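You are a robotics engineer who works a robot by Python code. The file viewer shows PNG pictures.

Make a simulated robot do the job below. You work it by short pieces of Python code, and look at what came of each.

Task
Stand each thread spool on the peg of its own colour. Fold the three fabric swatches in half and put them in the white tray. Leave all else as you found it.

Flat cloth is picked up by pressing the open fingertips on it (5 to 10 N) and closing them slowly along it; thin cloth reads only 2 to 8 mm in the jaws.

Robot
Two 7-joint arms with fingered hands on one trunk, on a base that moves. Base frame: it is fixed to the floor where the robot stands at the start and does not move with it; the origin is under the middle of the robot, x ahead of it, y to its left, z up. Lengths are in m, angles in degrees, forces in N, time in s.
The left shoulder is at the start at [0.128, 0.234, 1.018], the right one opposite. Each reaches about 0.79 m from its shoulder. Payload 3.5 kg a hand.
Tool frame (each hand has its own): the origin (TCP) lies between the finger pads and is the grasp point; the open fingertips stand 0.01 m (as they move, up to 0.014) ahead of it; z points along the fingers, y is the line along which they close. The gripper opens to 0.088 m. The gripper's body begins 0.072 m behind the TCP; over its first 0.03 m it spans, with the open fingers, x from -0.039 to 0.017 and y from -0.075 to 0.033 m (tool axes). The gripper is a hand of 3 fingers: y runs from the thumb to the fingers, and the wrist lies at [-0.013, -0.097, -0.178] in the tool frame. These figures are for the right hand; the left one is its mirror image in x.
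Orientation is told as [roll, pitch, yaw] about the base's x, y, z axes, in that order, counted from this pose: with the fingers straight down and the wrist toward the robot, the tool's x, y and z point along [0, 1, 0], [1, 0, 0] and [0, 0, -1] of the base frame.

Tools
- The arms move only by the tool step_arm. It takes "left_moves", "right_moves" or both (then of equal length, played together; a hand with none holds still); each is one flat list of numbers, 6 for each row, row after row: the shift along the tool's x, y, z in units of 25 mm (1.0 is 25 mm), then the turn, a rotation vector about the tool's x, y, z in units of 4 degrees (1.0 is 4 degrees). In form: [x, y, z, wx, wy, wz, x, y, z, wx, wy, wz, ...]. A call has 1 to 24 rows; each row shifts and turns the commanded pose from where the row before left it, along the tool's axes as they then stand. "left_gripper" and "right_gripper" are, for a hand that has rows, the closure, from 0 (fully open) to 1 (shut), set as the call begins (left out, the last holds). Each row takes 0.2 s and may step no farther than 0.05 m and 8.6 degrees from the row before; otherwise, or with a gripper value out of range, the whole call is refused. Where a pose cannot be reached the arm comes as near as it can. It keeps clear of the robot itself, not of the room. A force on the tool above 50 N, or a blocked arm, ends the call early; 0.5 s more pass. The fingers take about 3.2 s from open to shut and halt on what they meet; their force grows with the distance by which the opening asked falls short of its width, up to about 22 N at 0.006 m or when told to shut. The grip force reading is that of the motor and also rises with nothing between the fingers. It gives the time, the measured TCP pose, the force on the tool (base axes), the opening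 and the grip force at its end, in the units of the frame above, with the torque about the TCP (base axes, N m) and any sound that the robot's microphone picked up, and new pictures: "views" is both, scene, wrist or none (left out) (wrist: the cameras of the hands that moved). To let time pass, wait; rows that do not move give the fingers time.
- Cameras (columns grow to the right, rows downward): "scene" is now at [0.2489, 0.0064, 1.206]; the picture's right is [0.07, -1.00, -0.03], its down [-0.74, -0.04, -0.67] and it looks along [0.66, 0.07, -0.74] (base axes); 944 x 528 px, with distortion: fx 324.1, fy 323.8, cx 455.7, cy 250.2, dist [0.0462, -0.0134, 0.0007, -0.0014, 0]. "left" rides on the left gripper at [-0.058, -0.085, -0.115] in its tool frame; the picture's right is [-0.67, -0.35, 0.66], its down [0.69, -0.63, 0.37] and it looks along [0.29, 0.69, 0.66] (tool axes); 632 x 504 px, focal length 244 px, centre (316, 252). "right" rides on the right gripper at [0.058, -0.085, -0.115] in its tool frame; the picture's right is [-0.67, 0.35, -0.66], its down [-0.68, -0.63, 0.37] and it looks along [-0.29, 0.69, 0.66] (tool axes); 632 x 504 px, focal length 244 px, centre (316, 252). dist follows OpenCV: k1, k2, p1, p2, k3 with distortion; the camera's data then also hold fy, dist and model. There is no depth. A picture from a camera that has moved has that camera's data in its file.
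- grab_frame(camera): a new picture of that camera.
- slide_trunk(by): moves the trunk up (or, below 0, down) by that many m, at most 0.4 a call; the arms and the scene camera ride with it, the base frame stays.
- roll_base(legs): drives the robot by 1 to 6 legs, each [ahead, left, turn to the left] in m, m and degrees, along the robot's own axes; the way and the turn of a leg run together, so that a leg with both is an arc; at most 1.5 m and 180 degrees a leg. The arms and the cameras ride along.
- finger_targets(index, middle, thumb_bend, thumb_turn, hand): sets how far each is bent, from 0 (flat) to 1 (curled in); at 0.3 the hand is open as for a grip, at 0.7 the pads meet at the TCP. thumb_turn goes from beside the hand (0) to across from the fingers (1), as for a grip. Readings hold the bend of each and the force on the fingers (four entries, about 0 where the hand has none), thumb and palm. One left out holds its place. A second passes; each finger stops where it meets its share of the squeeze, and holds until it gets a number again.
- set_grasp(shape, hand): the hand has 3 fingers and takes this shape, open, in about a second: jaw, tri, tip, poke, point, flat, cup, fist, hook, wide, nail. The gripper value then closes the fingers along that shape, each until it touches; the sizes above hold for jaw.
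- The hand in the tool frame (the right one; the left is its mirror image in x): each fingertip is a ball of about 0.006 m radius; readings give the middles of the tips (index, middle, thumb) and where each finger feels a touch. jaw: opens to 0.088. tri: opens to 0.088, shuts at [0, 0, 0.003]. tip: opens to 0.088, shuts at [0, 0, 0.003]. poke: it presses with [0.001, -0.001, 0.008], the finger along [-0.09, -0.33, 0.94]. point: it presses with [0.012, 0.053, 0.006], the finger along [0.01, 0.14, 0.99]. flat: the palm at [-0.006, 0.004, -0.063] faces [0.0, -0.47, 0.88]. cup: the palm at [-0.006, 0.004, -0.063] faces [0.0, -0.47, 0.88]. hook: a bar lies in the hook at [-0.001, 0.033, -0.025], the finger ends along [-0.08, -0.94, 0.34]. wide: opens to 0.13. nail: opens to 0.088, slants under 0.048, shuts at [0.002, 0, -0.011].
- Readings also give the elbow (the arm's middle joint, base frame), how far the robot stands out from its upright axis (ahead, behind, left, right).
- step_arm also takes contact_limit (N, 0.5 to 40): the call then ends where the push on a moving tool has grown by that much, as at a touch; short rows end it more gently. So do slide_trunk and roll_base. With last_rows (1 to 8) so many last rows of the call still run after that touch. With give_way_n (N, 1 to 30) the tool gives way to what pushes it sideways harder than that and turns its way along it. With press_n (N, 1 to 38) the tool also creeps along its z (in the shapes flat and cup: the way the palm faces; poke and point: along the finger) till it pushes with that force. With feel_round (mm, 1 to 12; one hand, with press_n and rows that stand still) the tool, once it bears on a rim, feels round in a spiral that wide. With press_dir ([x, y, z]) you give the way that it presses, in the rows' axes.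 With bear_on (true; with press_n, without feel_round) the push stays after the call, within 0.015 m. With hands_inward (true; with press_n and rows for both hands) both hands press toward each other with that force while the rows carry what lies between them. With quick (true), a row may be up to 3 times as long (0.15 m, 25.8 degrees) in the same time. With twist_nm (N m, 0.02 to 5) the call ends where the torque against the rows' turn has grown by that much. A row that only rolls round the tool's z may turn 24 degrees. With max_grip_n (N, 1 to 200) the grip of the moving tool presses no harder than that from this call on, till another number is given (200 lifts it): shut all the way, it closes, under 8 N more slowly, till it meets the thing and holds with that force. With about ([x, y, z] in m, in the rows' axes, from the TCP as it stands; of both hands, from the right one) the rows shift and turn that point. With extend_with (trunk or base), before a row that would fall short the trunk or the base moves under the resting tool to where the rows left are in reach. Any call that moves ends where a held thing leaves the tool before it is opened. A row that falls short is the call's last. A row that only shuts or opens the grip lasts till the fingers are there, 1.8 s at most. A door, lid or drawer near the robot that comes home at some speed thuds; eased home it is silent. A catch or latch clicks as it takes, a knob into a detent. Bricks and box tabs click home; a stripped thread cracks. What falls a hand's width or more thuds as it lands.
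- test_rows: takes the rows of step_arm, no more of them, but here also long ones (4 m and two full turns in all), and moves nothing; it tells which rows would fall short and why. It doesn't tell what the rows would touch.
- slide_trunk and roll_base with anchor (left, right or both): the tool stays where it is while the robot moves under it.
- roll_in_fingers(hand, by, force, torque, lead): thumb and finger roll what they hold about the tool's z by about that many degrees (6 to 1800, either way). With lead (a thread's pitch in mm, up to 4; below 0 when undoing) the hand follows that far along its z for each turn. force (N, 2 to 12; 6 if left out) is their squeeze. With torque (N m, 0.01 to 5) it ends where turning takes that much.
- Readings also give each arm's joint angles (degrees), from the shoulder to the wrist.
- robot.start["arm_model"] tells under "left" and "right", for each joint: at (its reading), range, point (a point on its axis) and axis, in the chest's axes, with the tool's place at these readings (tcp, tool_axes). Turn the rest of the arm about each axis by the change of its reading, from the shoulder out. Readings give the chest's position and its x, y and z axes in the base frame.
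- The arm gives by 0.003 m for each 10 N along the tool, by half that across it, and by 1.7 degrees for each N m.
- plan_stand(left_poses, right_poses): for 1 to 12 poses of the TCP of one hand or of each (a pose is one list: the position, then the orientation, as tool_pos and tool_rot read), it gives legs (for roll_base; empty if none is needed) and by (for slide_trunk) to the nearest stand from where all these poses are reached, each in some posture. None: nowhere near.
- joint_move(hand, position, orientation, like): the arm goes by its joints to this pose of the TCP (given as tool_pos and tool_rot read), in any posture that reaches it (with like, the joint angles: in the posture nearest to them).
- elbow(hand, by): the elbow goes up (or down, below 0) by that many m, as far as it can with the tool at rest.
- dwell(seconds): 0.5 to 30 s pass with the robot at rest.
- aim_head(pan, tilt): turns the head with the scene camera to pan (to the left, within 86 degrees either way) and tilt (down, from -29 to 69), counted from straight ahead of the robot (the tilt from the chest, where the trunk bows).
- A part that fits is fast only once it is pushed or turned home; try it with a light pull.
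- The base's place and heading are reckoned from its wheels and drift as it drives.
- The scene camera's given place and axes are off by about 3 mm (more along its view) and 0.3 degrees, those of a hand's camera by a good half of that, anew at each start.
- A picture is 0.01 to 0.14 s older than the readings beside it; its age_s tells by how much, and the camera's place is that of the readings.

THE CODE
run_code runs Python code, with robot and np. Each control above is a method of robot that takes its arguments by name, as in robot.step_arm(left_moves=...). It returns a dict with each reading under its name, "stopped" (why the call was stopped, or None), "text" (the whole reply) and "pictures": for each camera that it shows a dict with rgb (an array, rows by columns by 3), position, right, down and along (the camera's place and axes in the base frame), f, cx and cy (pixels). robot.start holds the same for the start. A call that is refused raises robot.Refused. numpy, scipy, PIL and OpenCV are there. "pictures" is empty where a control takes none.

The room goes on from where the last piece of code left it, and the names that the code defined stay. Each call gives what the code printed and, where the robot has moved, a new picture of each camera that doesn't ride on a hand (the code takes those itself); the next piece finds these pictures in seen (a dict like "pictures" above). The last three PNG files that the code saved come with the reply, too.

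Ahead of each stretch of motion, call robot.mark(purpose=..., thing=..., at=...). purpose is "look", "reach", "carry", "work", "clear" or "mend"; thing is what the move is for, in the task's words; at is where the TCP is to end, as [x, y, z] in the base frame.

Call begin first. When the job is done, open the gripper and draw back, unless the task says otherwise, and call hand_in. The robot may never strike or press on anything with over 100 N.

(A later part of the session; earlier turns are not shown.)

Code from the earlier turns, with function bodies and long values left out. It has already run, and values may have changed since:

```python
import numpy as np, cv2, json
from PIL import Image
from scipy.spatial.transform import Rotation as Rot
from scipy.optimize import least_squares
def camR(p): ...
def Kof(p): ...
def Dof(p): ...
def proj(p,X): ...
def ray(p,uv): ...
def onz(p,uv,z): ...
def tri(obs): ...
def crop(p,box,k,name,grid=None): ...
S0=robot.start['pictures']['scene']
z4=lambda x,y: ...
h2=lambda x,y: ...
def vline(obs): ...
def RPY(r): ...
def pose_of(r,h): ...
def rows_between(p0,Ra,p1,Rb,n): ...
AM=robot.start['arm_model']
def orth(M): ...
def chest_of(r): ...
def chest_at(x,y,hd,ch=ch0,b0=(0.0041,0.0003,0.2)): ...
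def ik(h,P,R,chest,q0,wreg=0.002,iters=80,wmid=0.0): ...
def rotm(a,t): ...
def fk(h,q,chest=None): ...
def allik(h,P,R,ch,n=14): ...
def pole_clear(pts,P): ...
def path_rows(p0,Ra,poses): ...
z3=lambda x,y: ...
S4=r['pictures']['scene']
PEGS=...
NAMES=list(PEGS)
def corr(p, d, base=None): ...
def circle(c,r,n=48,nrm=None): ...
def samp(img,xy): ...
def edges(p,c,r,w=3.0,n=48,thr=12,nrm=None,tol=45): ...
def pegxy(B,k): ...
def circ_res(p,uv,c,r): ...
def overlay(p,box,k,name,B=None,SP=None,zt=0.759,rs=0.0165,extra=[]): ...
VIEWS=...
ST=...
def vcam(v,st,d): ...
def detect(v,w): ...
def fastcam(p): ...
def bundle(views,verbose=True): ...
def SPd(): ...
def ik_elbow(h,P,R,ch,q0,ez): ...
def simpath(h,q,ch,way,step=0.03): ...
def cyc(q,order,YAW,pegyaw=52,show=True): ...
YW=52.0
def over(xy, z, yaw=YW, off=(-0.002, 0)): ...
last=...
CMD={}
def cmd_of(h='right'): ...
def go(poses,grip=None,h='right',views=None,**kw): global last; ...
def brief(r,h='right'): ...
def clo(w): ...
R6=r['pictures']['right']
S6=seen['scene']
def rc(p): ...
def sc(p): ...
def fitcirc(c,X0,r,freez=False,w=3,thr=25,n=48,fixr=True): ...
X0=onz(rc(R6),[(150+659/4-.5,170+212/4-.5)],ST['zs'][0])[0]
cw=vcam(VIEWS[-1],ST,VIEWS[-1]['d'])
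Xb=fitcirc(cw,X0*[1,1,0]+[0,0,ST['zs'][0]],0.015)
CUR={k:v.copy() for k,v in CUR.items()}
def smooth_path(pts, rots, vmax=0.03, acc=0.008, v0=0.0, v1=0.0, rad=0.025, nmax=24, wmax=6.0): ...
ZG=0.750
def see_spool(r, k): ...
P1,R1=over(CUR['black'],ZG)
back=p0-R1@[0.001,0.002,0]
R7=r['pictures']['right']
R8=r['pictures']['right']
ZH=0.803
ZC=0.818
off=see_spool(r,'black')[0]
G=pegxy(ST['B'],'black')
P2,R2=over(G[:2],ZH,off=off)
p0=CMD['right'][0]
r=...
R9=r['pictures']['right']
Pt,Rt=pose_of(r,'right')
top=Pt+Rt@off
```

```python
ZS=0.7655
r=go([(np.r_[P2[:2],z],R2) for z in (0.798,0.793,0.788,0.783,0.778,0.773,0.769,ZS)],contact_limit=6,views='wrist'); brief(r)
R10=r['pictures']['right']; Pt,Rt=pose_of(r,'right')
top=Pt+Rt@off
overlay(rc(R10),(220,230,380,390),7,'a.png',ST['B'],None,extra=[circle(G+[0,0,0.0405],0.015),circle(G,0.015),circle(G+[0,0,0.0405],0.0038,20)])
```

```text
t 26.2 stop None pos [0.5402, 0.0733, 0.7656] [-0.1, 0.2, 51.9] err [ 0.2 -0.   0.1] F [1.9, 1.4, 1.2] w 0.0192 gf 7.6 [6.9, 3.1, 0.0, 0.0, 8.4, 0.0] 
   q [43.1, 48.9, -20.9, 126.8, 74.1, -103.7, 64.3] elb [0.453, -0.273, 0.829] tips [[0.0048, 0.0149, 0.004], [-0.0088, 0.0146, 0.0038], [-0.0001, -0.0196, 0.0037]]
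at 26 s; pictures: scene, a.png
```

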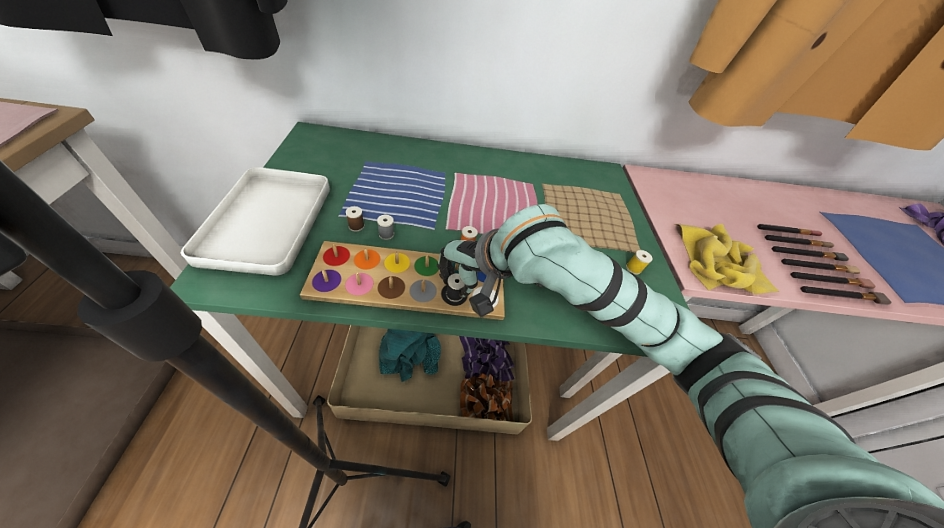

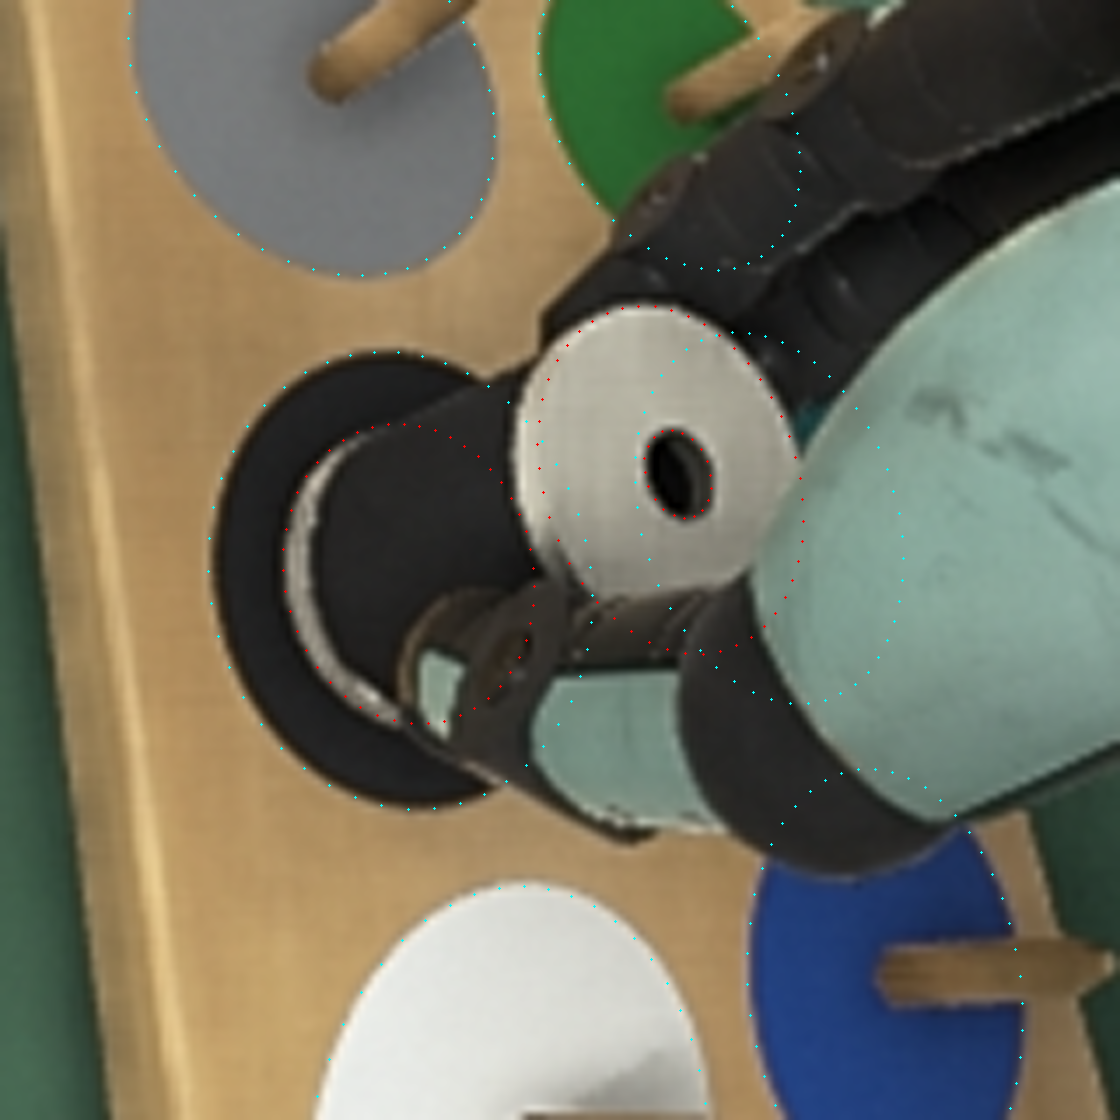

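```python
class Halt(Exception): pass
HS=0.0405; OPEN=0.048; ZUP=0.798; ZHOV=0.782
PLACED=['black']; LOG={}
def fl(v): return [float(x) for x in v]
def hole_edges(c,X,w=2.5):
    img=c['rgb'].astype(float); uv=proj(c,circle(X,0.0038,24)); m=proj(c,X)[0]
    t=np.roll(uv,-1,0)-np.roll(uv,1,0); nr=np.c_[t[:,1],-t[:,0]]; nr/=np.linalg.norm(nr,axis=1,keepdims=True); nr*=np.sign(((uv-m)*nr).sum(1))[:,None]
    s=np.arange(-w-1,w+1.01,0.25); col=samp(img,uv[:,None]+s[None,:,None]*nr[:,None]).mean(2)
    g=col[:,4:]-col[:,:-4]; sg=s[2:-2]; out=[]
    for i in range(24):
        j=g[i].argmax()
        if g[i,j]<15 or j<2 or j>len(sg)-3: continue
        lo=max(0,j-4); hi=min(len(sg),j+5); ww=np.clip(g[i,lo:hi]-0.5*g[i,j],0,None); out.append(uv[i]+nr[i]*(ww@sg[lo:hi]/ww.sum()))
    return np.array(out).reshape(-1,2)
def fit_top(c,X0):
    X=np.array(X0,float)
    for w in (4,2.5,1.5):
        e=hole_edges(c,X,w)
        if len(e)<10: return None,len(e),9
        s=least_squares(lambda x: circ_res(c,e,np.r_[x,X[2]],0.0038),X[:2],loss='cauchy',f_scale=0.5,x_scale=1e-3); X[:2]=s.x
    return X,len(e),round(float(np.median(np.abs(s.fun))),2)
def fit_bottom(c,X0):
    # outer outline of the lower flange on the camera's side
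    X=np.array(X0,float); img=c['rgb'].astype(float)
    for w in (3.5,2):
        a0=np.arctan2(*(c['position']-X)[[1,0]]); ang=a0+np.radians(np.linspace(-75,35,23))
        C=lambda r: proj(c,X+r*np.c_[np.cos(ang),np.sin(ang),0*ang])
        uv=C(0.015); t=np.gradient(uv,axis=0); nr=np.c_[t[:,1],-t[:,0]]; nr/=np.linalg.norm(nr,axis=1,keepdims=True); nr*=np.sign(((C(0.016)-uv)*nr).sum(1))[:,None]
        s=np.arange(-w-1,w+1.01,0.25); col=samp(img,uv[:,None]+s[None,:,None]*nr[:,None]); out=[]
        for i in range(len(uv)):
            bg=col[i,-1]; d=np.linalg.norm(col[i]-bg,axis=1); g=d[:-4]-d[4:]; sg=s[2:-2]
            js=[j for j in range(2,len(g)-2) if g[j]>=g[j-1] and g[j]>g[j+1] and g[j]>14]
            if js: out.append(uv[i]+nr[i]*sg[js[-1]])
        if len(out)<8: return None,len(out),9
        e=np.array(out); s_=least_squares(lambda x: np.r_[circ_res(c,e,np.r_[x,X[2]],0.015),(x-X0[:2])/0.003],X[:2],loss='cauchy',f_scale=0.5,x_scale=1e-3); X[:2]=s_.x
    return X,len(e),round(float(np.median(np.abs(s_.fun[:-2]))),2)
def fit_board(c,k):
    B=ST['B'].copy(); d=np.zeros(2)
    near=[n for n in NAMES if abs(PEGS[n][1]-PEGS[k][1])<=2 and (n not in PLACED or PEGS[n][0]==0)]
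    for w in (3,1.5):
        obs=[(n,edges(c,pegxy(B,n)+np.r_[d,0],B[6],w=w,n=48,tol=45 if n not in PLACED else 400)) for n in near]; obs=[o for o in obs if len(o[1])>=12]
        if not obs: return None,0,9
        s=least_squares(lambda x: np.concatenate([circ_res(c,e,pegxy(B,n)+np.r_[x,0],B[6]) for n,e in obs]),d,loss='cauchy',f_scale=0.3,x_scale=1e-3); d=s.x
    return d,int((np.abs(s.fun)<0.5).sum()),round(float(np.median(np.abs(s.fun))),2)
def check(poses,h='right'):
    ch=chest_of(last); q=np.array(last[h+'_joint angles']); Q=[];E=[];er=0
    P0,Ra,_,_=fk(h,q,ch); dP=P0-np.array(last[h+'_tool_pos'])
    for Pp,Rp in poses:
        q,err,mg,pts=ik(h,Pp+dP,Rp,ch,q,iters=10); Q.append(q);E.append(pts[3]);er=max(er,err)
    Q=np.array(Q);E=np.array(E); lo,hi=np.array(AM[h]['range']).T
    mg=min((Q-lo).min(),(hi-Q).min())
    t=robot.test_rows(**{h+'_moves':path_rows(*CMD[h],poses)})['text'].split('\n')[0]
    return mg,er,E,Q,t
def safe_go(poses,**kw):
    mg,er,E,Q,t=check(poses)
    low=((E[:,0]>0.50)&(E[:,2]<0.825))|((E[:,0]>0.43)&(E[:,2]<0.795))
    if mg<4 or er>0.002 or low.any() or 'every row' not in t or Q[:,1].max()>115:
        print(Q.round(0),E.round(2)); raise Halt('path: margin %.0f err %.3f %s'%(mg,er,t))
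    r=go(poses,**kw)
    if r['stopped']: brief(r); raise Halt(r['stopped'])
    return r
def release(k):
    p0,R=CMD['right']; robot.mark(purpose='clear',thing=k+' thread spool on its peg',at=fl([p0[0],p0[1],ZUP]))
    r=go([(p0,R)]*3+[(np.r_[p0[:2],z],R) for z in (0.770,0.779,0.790,ZUP)],grip=clo(OPEN),views='wrist')
    c=rc(r['pictures']['right']); G=pegxy(ST['B'],k); X,n,m=fit_top(c,G+[0,0,HS]); LOG[k,'rel']=r['pictures']['right']
    print(k,'released; top off peg axis (mm)',None if X is None else ((X-G)[:2]*1000).round(1),n,m,'w',r['right_width'])
    if X is None or np.linalg.norm((X-G)[:2])>0.003 or r['stopped']: raise Halt('check placed '+k)
def reach(k,yaw=YW):
    p0,R0_=CMD['right']; P,R=over(CUR[k],ZHOV,yaw); robot.mark(purpose='reach',thing=k+' thread spool',at=fl([P[0],P[1],ZG]))
    d=P-p0; zc=0.808
    r=safe_go(smooth_path([p0,np.r_[(p0+0.15*d)[:2],zc],np.r_[(p0+0.9*d)[:2],zc],P],[(0,R0_),(1,R)],vmax=0.04,acc=0.009,rad=0.04),views='wrist')
    c=rc(r['pictures']['right']); LOG[k,'hov']=r['pictures']['right']; X,n,m=fit_top(c,np.r_[CUR[k],ST['zs'][0]])
    print(k,'seen off by (mm)',None if X is None else ((X[:2]-CUR[k])*1000).round(1),n,m)
    if X is None or n<16 or m>0.5 or np.linalg.norm(X[:2]-CUR[k])>0.004: raise Halt('spool not where expected '+k)
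    CUR[k]=X[:2].copy()
def grasp(k,yaw=YW):
    global off
    P,R=over(CUR[k],ZG,yaw)
    r=go([(np.r_[P[:2],z],R) for z in (0.775,0.765,0.756,ZG)],views='wrist')
    c=rc(r['pictures']['right']); LOG[k,'down']=r['pictures']['right']; X,n,m=fit_top(c,np.r_[CUR[k],ST['zs'][0]])
    if r['stopped'] or X is None or n<16 or m>0.5 or np.linalg.norm(X[:2]-CUR[k])>0.003: brief(r); raise Halt('spool not between the fingers '+k+str((X,n,m)))
    r=go([CMD['right']],grip=1.0,max_grip_n=8,views='wrist'); LOG[k,'grip']=r['pictures']['right']
    X,n,m=fit_top(rc(r['pictures']['right']),X); Pt,Rt=pose_of(r,'right')
    if X is None or not 0.016<r['right_width']<0.032: brief(r); raise Halt('grip '+k)
    off=Rt.T@(X-Pt); print(k,'gripped w',r['right_width'],r['right_finger forces'],'in hand (mm)',(off*1000).round(1),n,m)
def carry(k,yaw=YW):
    global aim
    G=pegxy(ST['B'],k); P,R=over(G[:2],ZH,yaw,off); p0,R0_=CMD['right']
    robot.mark(purpose='carry',thing='%s thread spool to the %s peg'%(k,k),at=fl([P[0],P[1],ZS]))
    r=safe_go(smooth_path([p0,np.r_[p0[:2],ZC+0.004],np.r_[P[:2],ZC+0.002],P],[(0.15,R0_),(0.9,R)],vmax=0.038,acc=0.008,rad=[0.02,0.018]),views='wrist')
    LOG[k,'peg']=r['pictures']['right']; c=rc(r['pictures']['right']); Pt,Rt=pose_of(r,'right')
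    X,n,m=fit_top(c,Pt+Rt@off); d,nb,mb=fit_board(c,k)
    if X is None or d is None or n<16 or nb<40: brief(r); raise Halt('alignment unseen '+k+str((X,n,m,d,nb,mb)))
    Xb,n2,m2=fit_bottom(c,X-[0,0,HS]); tilt=None if Xb is None else (Xb-X)[:2]
    e=G[:2]+d-X[:2]
    print(k,'over peg: slip',((Rt.T@(X-Pt)-off)*1000).round(1),'board',(d*1000).round(1),nb,mb,'foot',None if tilt is None else (tilt*1000).round(1),n2,m2,'to go',(e*1000).round(1),'q',r['right_joint angles'],r['right_elbow'])
    if np.linalg.norm(e)>0.004 or (tilt is not None and m2<0.4 and np.linalg.norm(tilt)>0.0025): raise Halt('alignment '+k)
    if tilt is not None and m2<0.4 and n2>=15: e=e-0.5*tilt
    aim=Pt[:2]+e
def seat(k):
    R=CMD['right'][1]
    r=go([(np.r_[aim,z],R) for z in (0.798,0.793,0.788,0.783,0.778,0.773,0.769,ZS)],contact_limit=6,views='wrist'); LOG[k,'seat']=r['pictures']['right']
    Pt,Rt=pose_of(r,'right'); G=pegxy(ST['B'],k); X,n,m=fit_top(rc(r['pictures']['right']),G+[0,0,HS])
    print(k,'seated: z',Pt[2],'F',r['right_contact_force'],r['stopped'],'top off',None if X is None else ((X-G)[:2]*1000).round(1),n,m,'t',r['time_s'])
    if Pt[2]>ZS+0.003 or X is None or np.linalg.norm((X-G)[:2])>0.0025: brief(r); raise Halt('not seated '+k)
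    PLACED.append(k)
# dry test of the estimators on the pictures at hand
c=rc(R9); Xt=fit_top(c,P2+R2@off); print(Xt,fit_bottom(c,Xt[0]-[0,0,HS])); PLACED=[]; print(fit_board(c,'black'),G); PLACED=['black']
print(fit_top(rc(R10),G+[0,0,HS]),fit_bottom(rc(R10),G))
try:
    release('black'); reach('white'); grasp('white'); carry('white'); seat('white')
except Halt as e: print('HALT',e)
crop(last['pictures']['right'],(150,150,450,450),3,'a.png',50)
```

```text
(array([0.5402, 0.0721, 0.8116]), 24, 0.09) (array([0.5399, 0.0719, 0.7711]), 23, 0.22)
(array([ 0.0004, -0.    ]), 284, 0.11) [0.5411 0.0722 0.7332]
(array([0.5414, 0.0722, 0.7737]), 24, 0.19) (array([0.5413, 0.0719, 0.7332]), 23, 0.18)
black released; top off peg axis (mm) [-1.  -0.5] 24 0.07 w 0.0468
white seen off by (mm) [ 0.1 -0.1] 24 0.21
white gripped w 0.0221 [3.8, 2.6, 0.0, 0.1, 6.6, 0.1] in hand (mm) [-3.3 -0.1 -8.5] 24 0.27
white over peg: slip [-0.4 -0.2  0. ] board [-0.1 -0.2] 183 0.12 foot [-0.5  0.4] 21 0.22 to go [ 0.2 -0.5] q [38.4, 59.0, -11.1, 131.9, 84.9, -102.6, 62.9] [0.451, -0.322, 0.864]
white seated: z 0.7657 F [0.2, -0.5, -0.9] None top off [0.8 0.7] 24 0.28 t 39.1
at 39 s; pictures: scene, a.png
```

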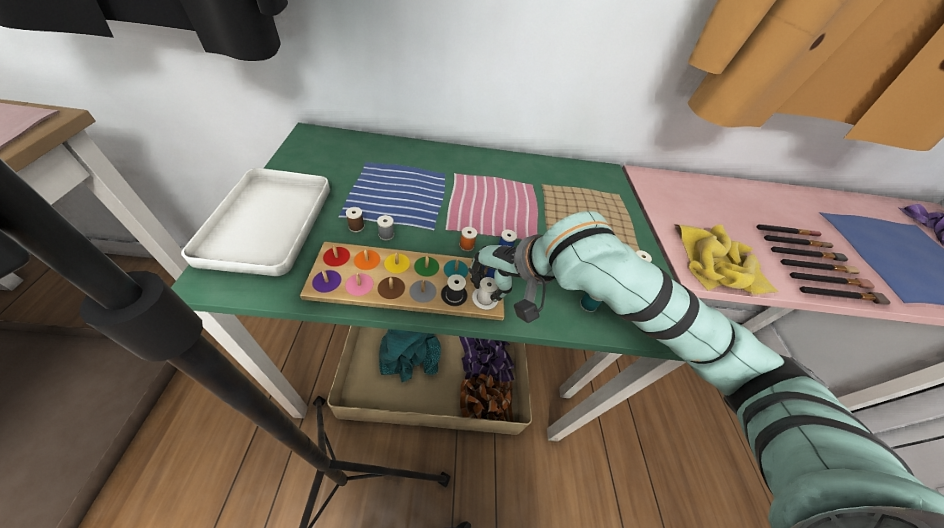

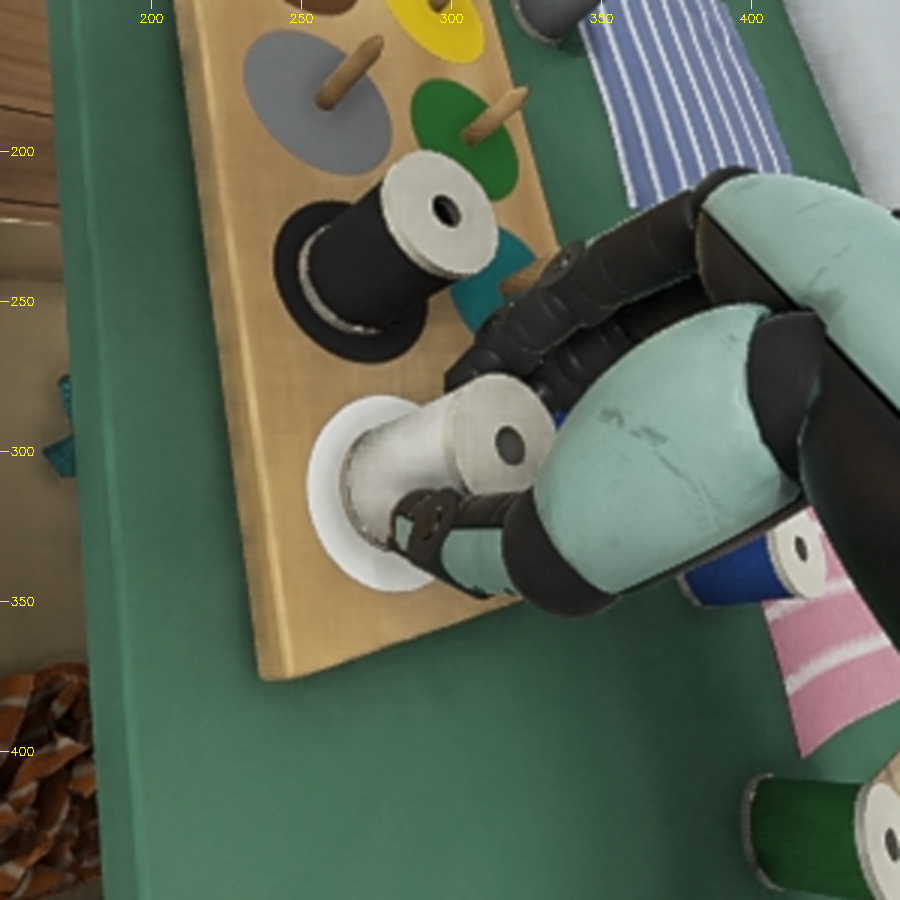

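```python
def run(prev,ks):
    try:
        for k in ks:
            release(prev); reach(k); grasp(k); carry(k); seat(k); prev=k
    except Halt as e: print('HALT',e)
    crop(last['pictures']['right'],(150,150,450,450),3,'a.png',50)
run('white',['teal','red'])
```

```text
white released; top off peg axis (mm) [-0.7  0.2] 24 0.14 w 0.047
teal seen off by (mm) [ 0.7 -0.1] 24 0.1
teal gripped w 0.0204 [5.2, 2.1, 0.0, 0.0, 7.5, 0.0] in hand (mm) [-1.3 -0.9 -8.2] 24 0.2
teal over peg: slip [ 0.  -0.2  0. ] board [ 0.4 -0.2] 318 0.15 foot [ 0.2 -0.2] 23 0.19 to go [ 0.3 -0.5] q [52.6, 53.8, -21.5, 116.6, 81.5, -99.6, 59.0] [0.484, -0.263, 0.872]
teal seated: z 0.7657 F [1.1, 0.7, 0.6] None top off [0.2 0.2] 24 0.24 t 52.7
teal released; top off peg axis (mm) [-0.9  0. ] 24 0.13 w 0.0487
red seen off by (mm) [ 0.2 -0.3] 24 0.1
red gripped w 0.0211 [5.0, 3.3, 0.0, 0.0, 8.1, 0.0] in hand (mm) [-3.1  0.  -8.6] 24 0.2
red over peg: slip [ 0.2 -0.2  0. ] board [ 0.9 -0.1] 208 0.17 foot [-1.6  0.5] 23 0.54 to go [1.  0.4] q [80.1, 26.6, -43.1, 84.9, 68.1, -95.8, 66.2] [0.493, -0.067, 0.902]
red seated: z 0.7656 F [0.4, -1.2, -0.8] None top off [1.  0.3] 24 0.24 t 69.3
at 69 s; pictures: scene, a.png
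```

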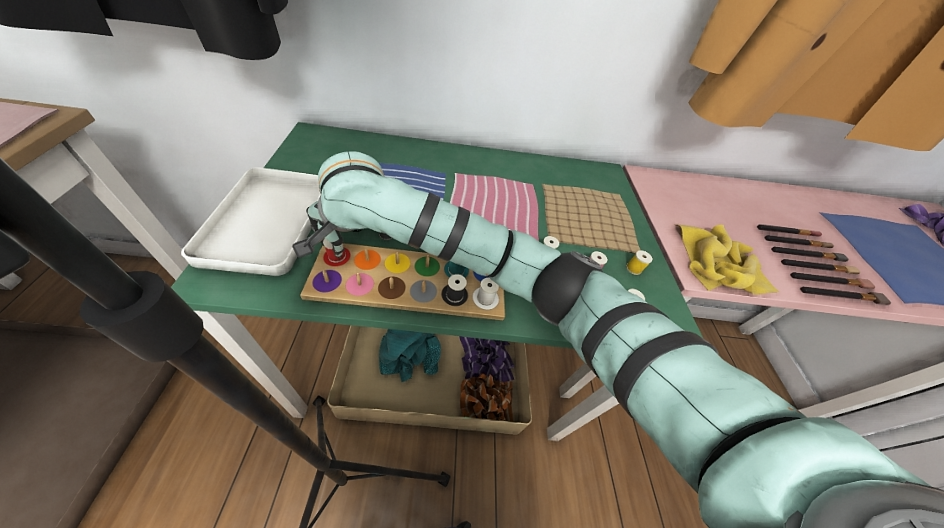

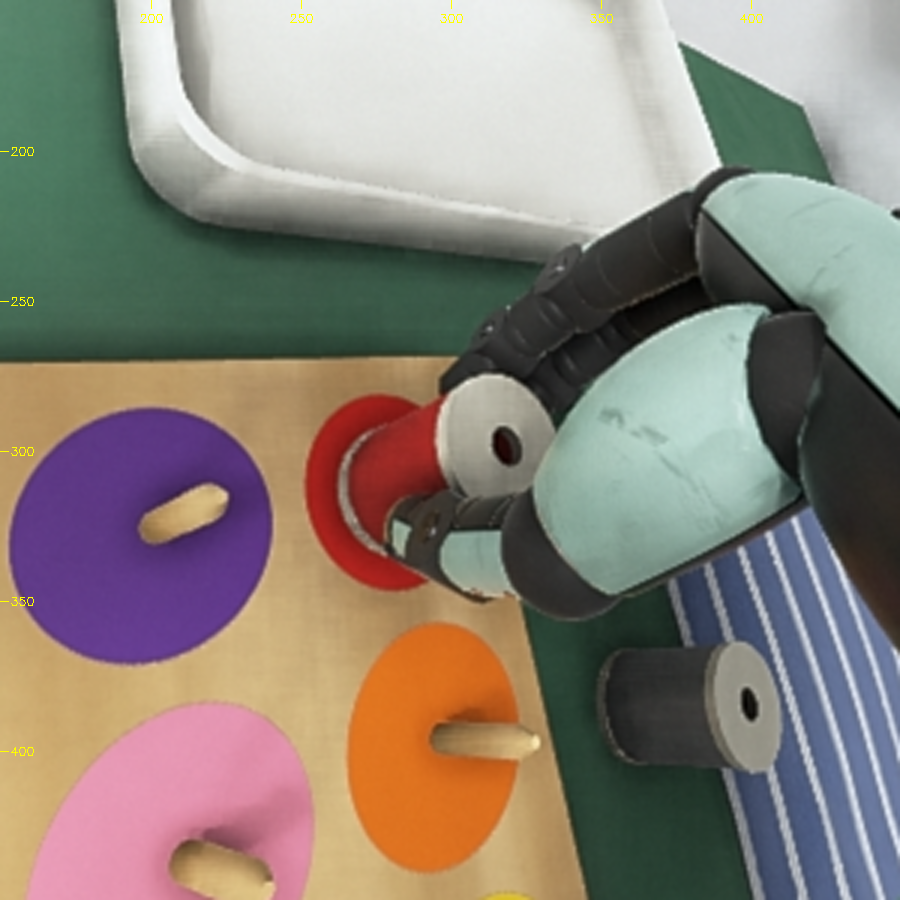

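```python
run('red',['purple','yellow','pink'])
```

```text
red released; top off peg axis (mm) [-0.7 -0.7] 24 0.04 w 0.0482
purple seen off by (mm) [ 0.5 -0.2] 24 0.11
purple gripped w 0.019 [2.2, 3.3, 0.1, 0.1, 6.1, 0.0] in hand (mm) [-2.9 -0.6 -7.7] 24 0.21
purple over peg: slip [-0.9 -0.   0. ] board [0.8 0.2] 183 0.13 foot [-0.7  0.7] 23 0.21 to go [0.1 0.4] q [81.4, 28.9, -50.2, 95.4, 70.7, -99.9, 79.6] [0.498, -0.072, 0.91]
purple seated: z 0.7663 F [1.1, 0.7, -1.0] None top off [1.2 0.2] 24 0.18 t 87.2
purple released; top off peg axis (mm) [-0.2  0. ] 24 0.08 w 0.0485
yellow seen off by (mm) [ 0.4 -0.3] 24 0.1
yellow gripped w 0.0211 [2.6, 3.2, 0.0, 0.0, 5.7, 0.0] in hand (mm) [-3.  -1.1 -8. ] 24 0.32
yellow over peg: slip [-0.4  0.2 -0. ] board [ 0.6 -0.2] 283 0.17 foot [-0.4  0. ] 23 0.22 to go [ 1.8 -1.7] q [73.6, 47.2, -44.7, 104.9, 76.2, -92.9, 69.2] [0.519, -0.175, 0.915]
yellow seated: z 0.7657 F [1.9, 0.4, -0.1] None top off [0.3 0.8] 24 0.29 t 104.4
yellow released; top off peg axis (mm) [-0.4 -1. ] 24 0.17 w 0.0468
pink seen off by (mm) [ 0.4 -0.1] 24 0.13
pink gripped w 0.0228 [3.0, 2.2, 0.0, 0.1, 4.9, 0.0] in hand (mm) [-4.8  1.5 -7.9] 24 0.16
pink over peg: slip [ 0.9 -0.4  0. ] board [0.7 0.2] 187 0.14 foot [-0.1 -0.3] 23 0.19 to go [ 2.4 -0.5] q [79.0, 39.6, -51.8, 107.1, 74.2, -99.1, 82.9] [0.516, -0.126, 0.918]
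pink seated: z 0.7648 F [0.0, -0.7, -0.5] None top off [ 0.3 -0.1] 24 0.18 t 121.5
at 122 s; pictures: scene, a.png
```

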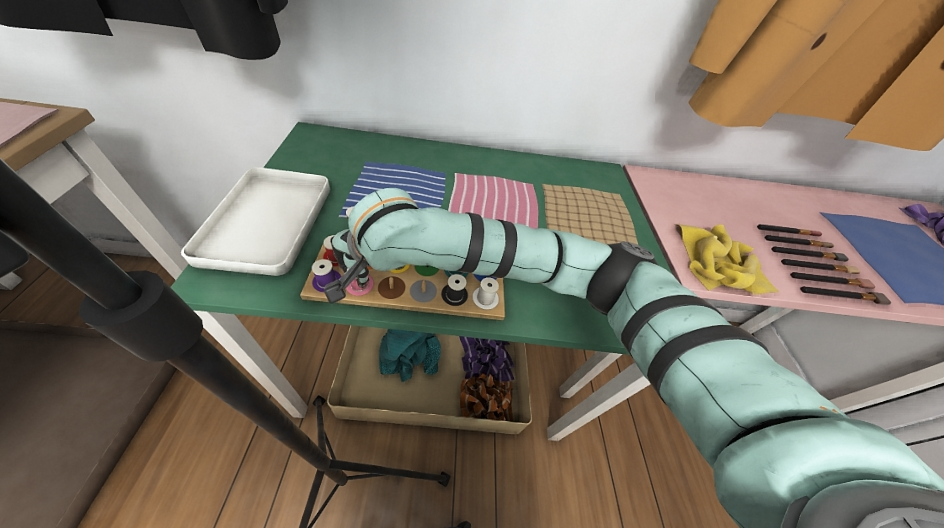

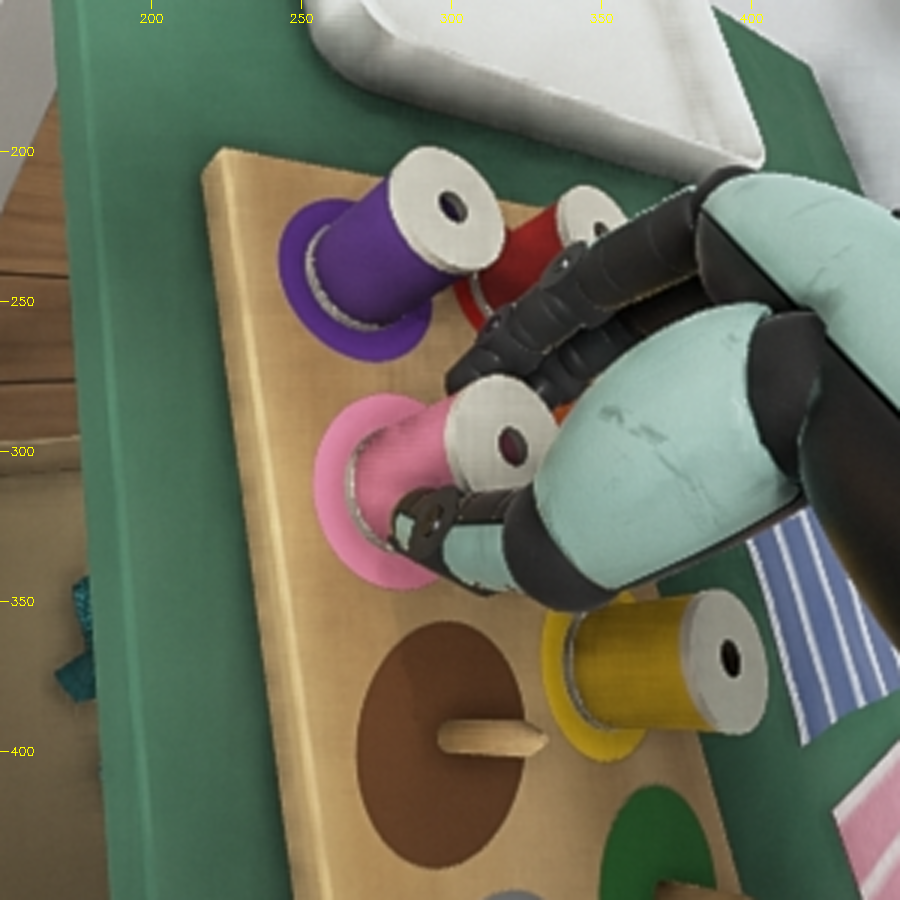

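```python
over.__defaults__=(YW,(-0.001,0))
run('pink',['green','blue','orange'])
```

```text
pink released; top off peg axis (mm) [-0.2 -0.3] 24 0.14 w 0.0466
green seen off by (mm) [ 0.9 -0.2] 24 0.14
green gripped w 0.0209 [5.3, 1.8, 0.0, 0.1, 6.9, 0.0] in hand (mm) [-1.8  0.7 -8.5] 24 0.12
green over peg: slip [-0.2  0.3 -0. ] board [ 0.4 -0.1] 263 0.22 foot [-0.6 -0.3] 23 0.04 to go [ 0.5 -0.8] q [69.3, 58.4, -43.9, 112.4, 78.6, -87.1, 66.9] [0.516, -0.235, 0.932]
green seated: z 0.7651 F [-0.5, 0.0, 0.3] None top off [-0.1  0.6] 24 0.23 t 136.8
green released; top off peg axis (mm) [-1.2 -0.2] 24 0.09 w 0.047
blue seen off by (mm) [ 1.1 -0.1] 24 0.17
blue gripped w 0.0204 [5.9, 2.9, 0.0, 0.0, 8.1, 0.0] in hand (mm) [-3.6 -0.4 -8.9] 24 0.23
blue over peg: slip [-0.  -0.3  0. ] board [ 0.1 -0.2] 134 0.16 foot [-0.   0.3] 23 0.28 to go [ 1.4 -0.9] q [54.2, 77.2, -33.9, 121.1, 83.2, -74.4, 55.8] [0.481, -0.337, 0.964]
blue seated: z 0.7652 F [0.9, -1.1, -0.6] None top off [0.1 1.1] 24 0.28 t 150.0
blue released; top off peg axis (mm) [-1.1  0.3] 24 0.09 w 0.0473
orange seen off by (mm) [ 1.2 -0. ] 24 0.12
orange gripped w 0.0226 [4.2, 3.4, 0.1, 0.1, 7.4, 0.0] in hand (mm) [-2.1  0.4 -8.8] 24 0.29
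orange over peg: slip [-1.1  0.3 -0. ] board [ 0.8 -0.2] 138 0.2 foot [-0.8  0.1] 23 0.14 to go [ 0.9 -0.7] q [80.3, 40.4, -50.5, 96.3, 74.1, -90.6, 70.5] [0.518, -0.127, 0.927]
orange seated: z 0.7654 F [2.4, -0.1, -0.1] None top off [0.8 1.2] 24 0.25 t 163.3
at 163 s; pictures: scene, a.png
```

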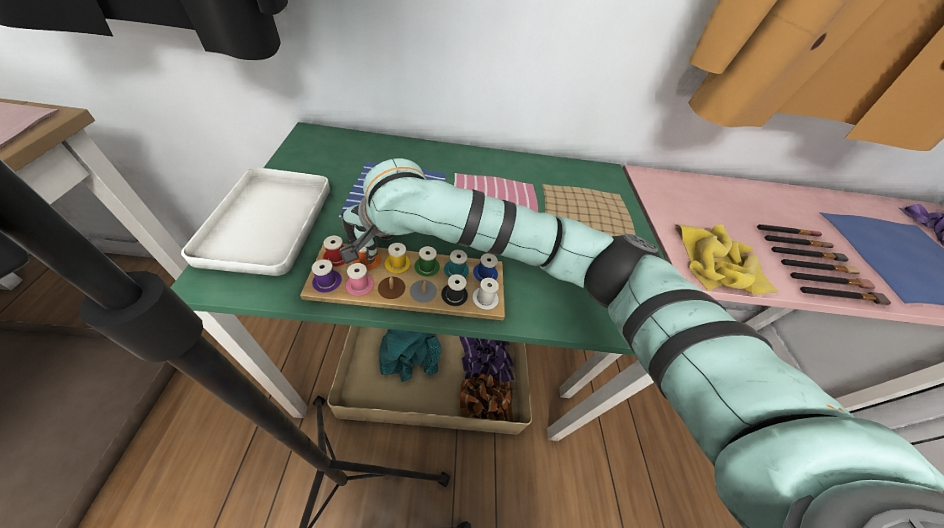

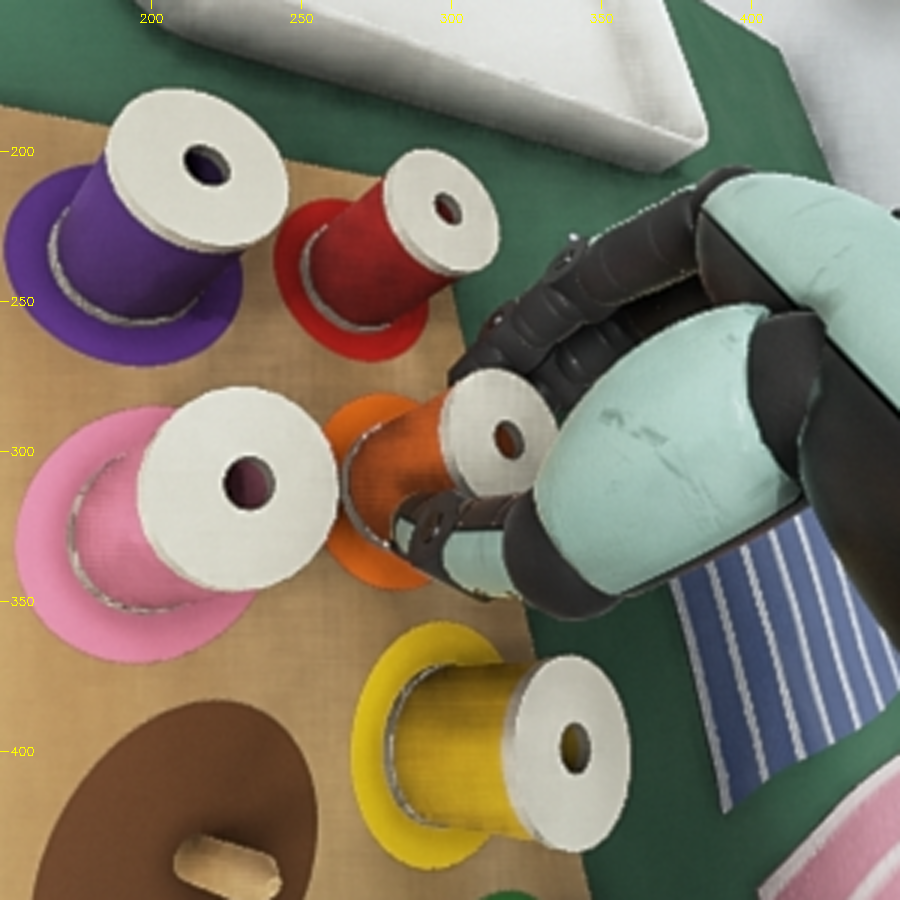

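```python
run('orange',['grey','brown'])
```

```text
orange released; top off peg axis (mm) [-0.8 -0. ] 24 0.1 w 0.0466
grey seen off by (mm) [1.6 0.1] 24 0.13
grey gripped w 0.0245 [3.8, 2.4, 0.0, 0.0, 6.3, 0.1] in hand (mm) [-4.   0.9 -8.6] 24 0.19
grey over peg: slip [ 0.2 -0.3  0. ] board [0.3 0.1] 164 0.15 foot [-0.8 -0.1] 23 0.08 to go [ 2.  -0.3] q [69.0, 59.1, -46.3, 123.9, 77.6, -93.4, 79.7] [0.516, -0.238, 0.932]
grey seated: z 0.7658 F [1.3, 0.6, -0.1] None top off [0.9 0.2] 24 0.19 t 175.1
grey released; top off peg axis (mm) [-0.8 -0.3] 24 0.1 w 0.0461
brown seen off by (mm) [1.6 0.2] 24 0.14
brown gripped w 0.0216 [3.1, 3.0, 0.0, 0.0, 6.1, 0.0] in hand (mm) [-2.8 -0.3 -8.1] 24 0.2
brown over peg: slip [-0.3 -0.5  0. ] board [ 0.4 -0. ] 153 0.15 foot [-1.1  0.5] 23 0.24 to go [1.8 0.4] q [74.7, 49.4, -50.0, 116.0, 76.1, -96.8, 82.0] [0.521, -0.182, 0.924]
brown seated: z 0.7652 F [1.5, 0.4, 0.5] None top off [0.  0.2] 24 0.22 t 188.0
at 188 s; pictures: scene, a.png
```

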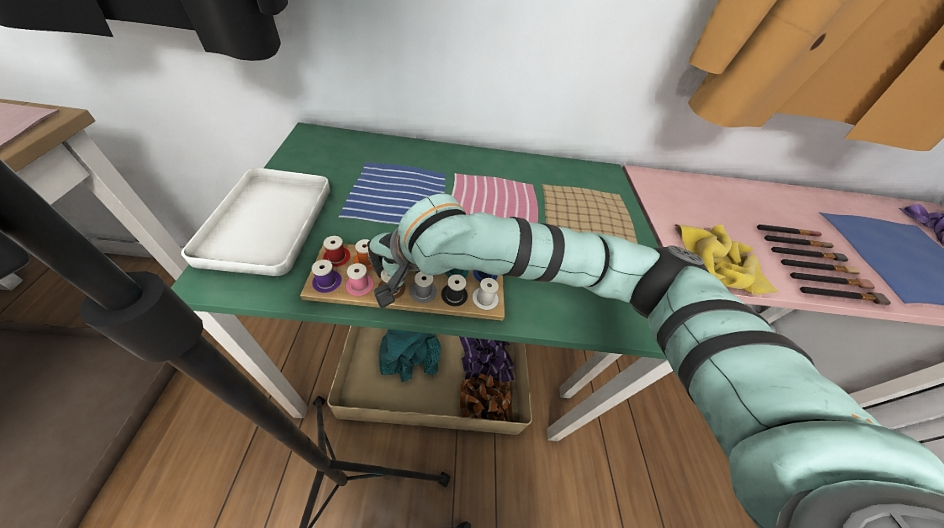

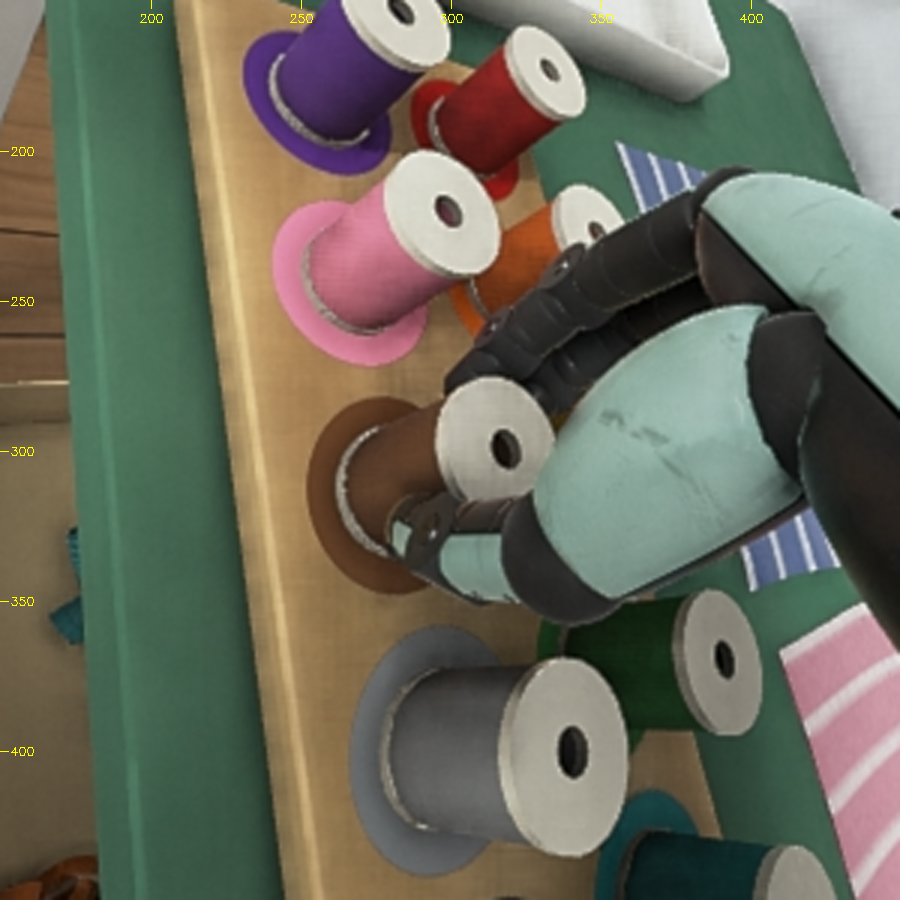

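```python
release('brown')
TH=ST['B'][3]; U=np.array([np.cos(TH),np.sin(TH),0]); V=np.array([-np.sin(TH),np.cos(TH),0])
def W(u,v,z): return u*U+v*V+np.array([0,0,z])
def UV(X): X=np.atleast_2d(X); return np.c_[X@U,X@V]
def topdown(c,ur,vr,z,k=1500,name=None,step=0.05):
    us=np.arange(ur[1],ur[0],-1/k); vs=np.arange(vr[1],vr[0],-1/k)
    X=us[:,None,None]*U+vs[None,:,None]*V+np.array([0,0,z])
    R=camR(c); Xc=(X-c['position'])@R.T; zc=np.maximum(Xc[...,2],1e-3); x=Xc[...,0]/zc; y=Xc[...,1]/zc
    k1,k2,p1,p2,k3=Dof(c); r2=np.minimum(x*x+y*y,4); f=1+k1*r2+k2*r2*r2
    xd=x*f+2*p1*x*y+p2*(r2+2*x*x); yd=y*f+p1*(r2+2*y*y)+2*p2*x*y
    a=cv2.remap(c['rgb'],(xd*c['f']+c['cx']).astype(np.float32),(yd*c.get('fy',c['f'])+c['cy']).astype(np.float32),cv2.INTER_CUBIC)
    for u in np.arange(np.ceil(ur[0]/step)*step,ur[1],step):
        Y=int((ur[1]-u)*k); cv2.putText(a,'%.2f'%u,(2,Y+4),0,0.4,(255,255,0),1)
        for v in np.arange(np.ceil(vr[0]/step)*step,vr[1],step): cv2.drawMarker(a,(int((vr[1]-v)*k),Y),(255,255,0),cv2.MARKER_CROSS,5)
    for v in np.arange(np.ceil(vr[0]/step)*step,vr[1],step): cv2.putText(a,'%.2f'%v,(int((vr[1]-v)*k)-16,12),0,0.4,(255,255,0),1)
    if name: Image.fromarray(a).save(name)
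    return a
S11=robot.grab_frame(camera='scene')['pictures']['scene']
topdown(sc(S4),(0.46,1.02),(-0.46,0.50),0.72,1800,'a.png')
topdown(sc(S0),(0.66,1.02),(-0.46,0.1),0.72,1800,'b.png')
topdown(sc(S4),(0.5,0.84),(0.24,0.50),0.748,2500,'c.png');
```

```text
brown released; top off peg axis (mm) [-0.9 -0.2] 24 0.06 w 0.0475
at 191 s; pictures: scene, a.png, b.png, c.png
```

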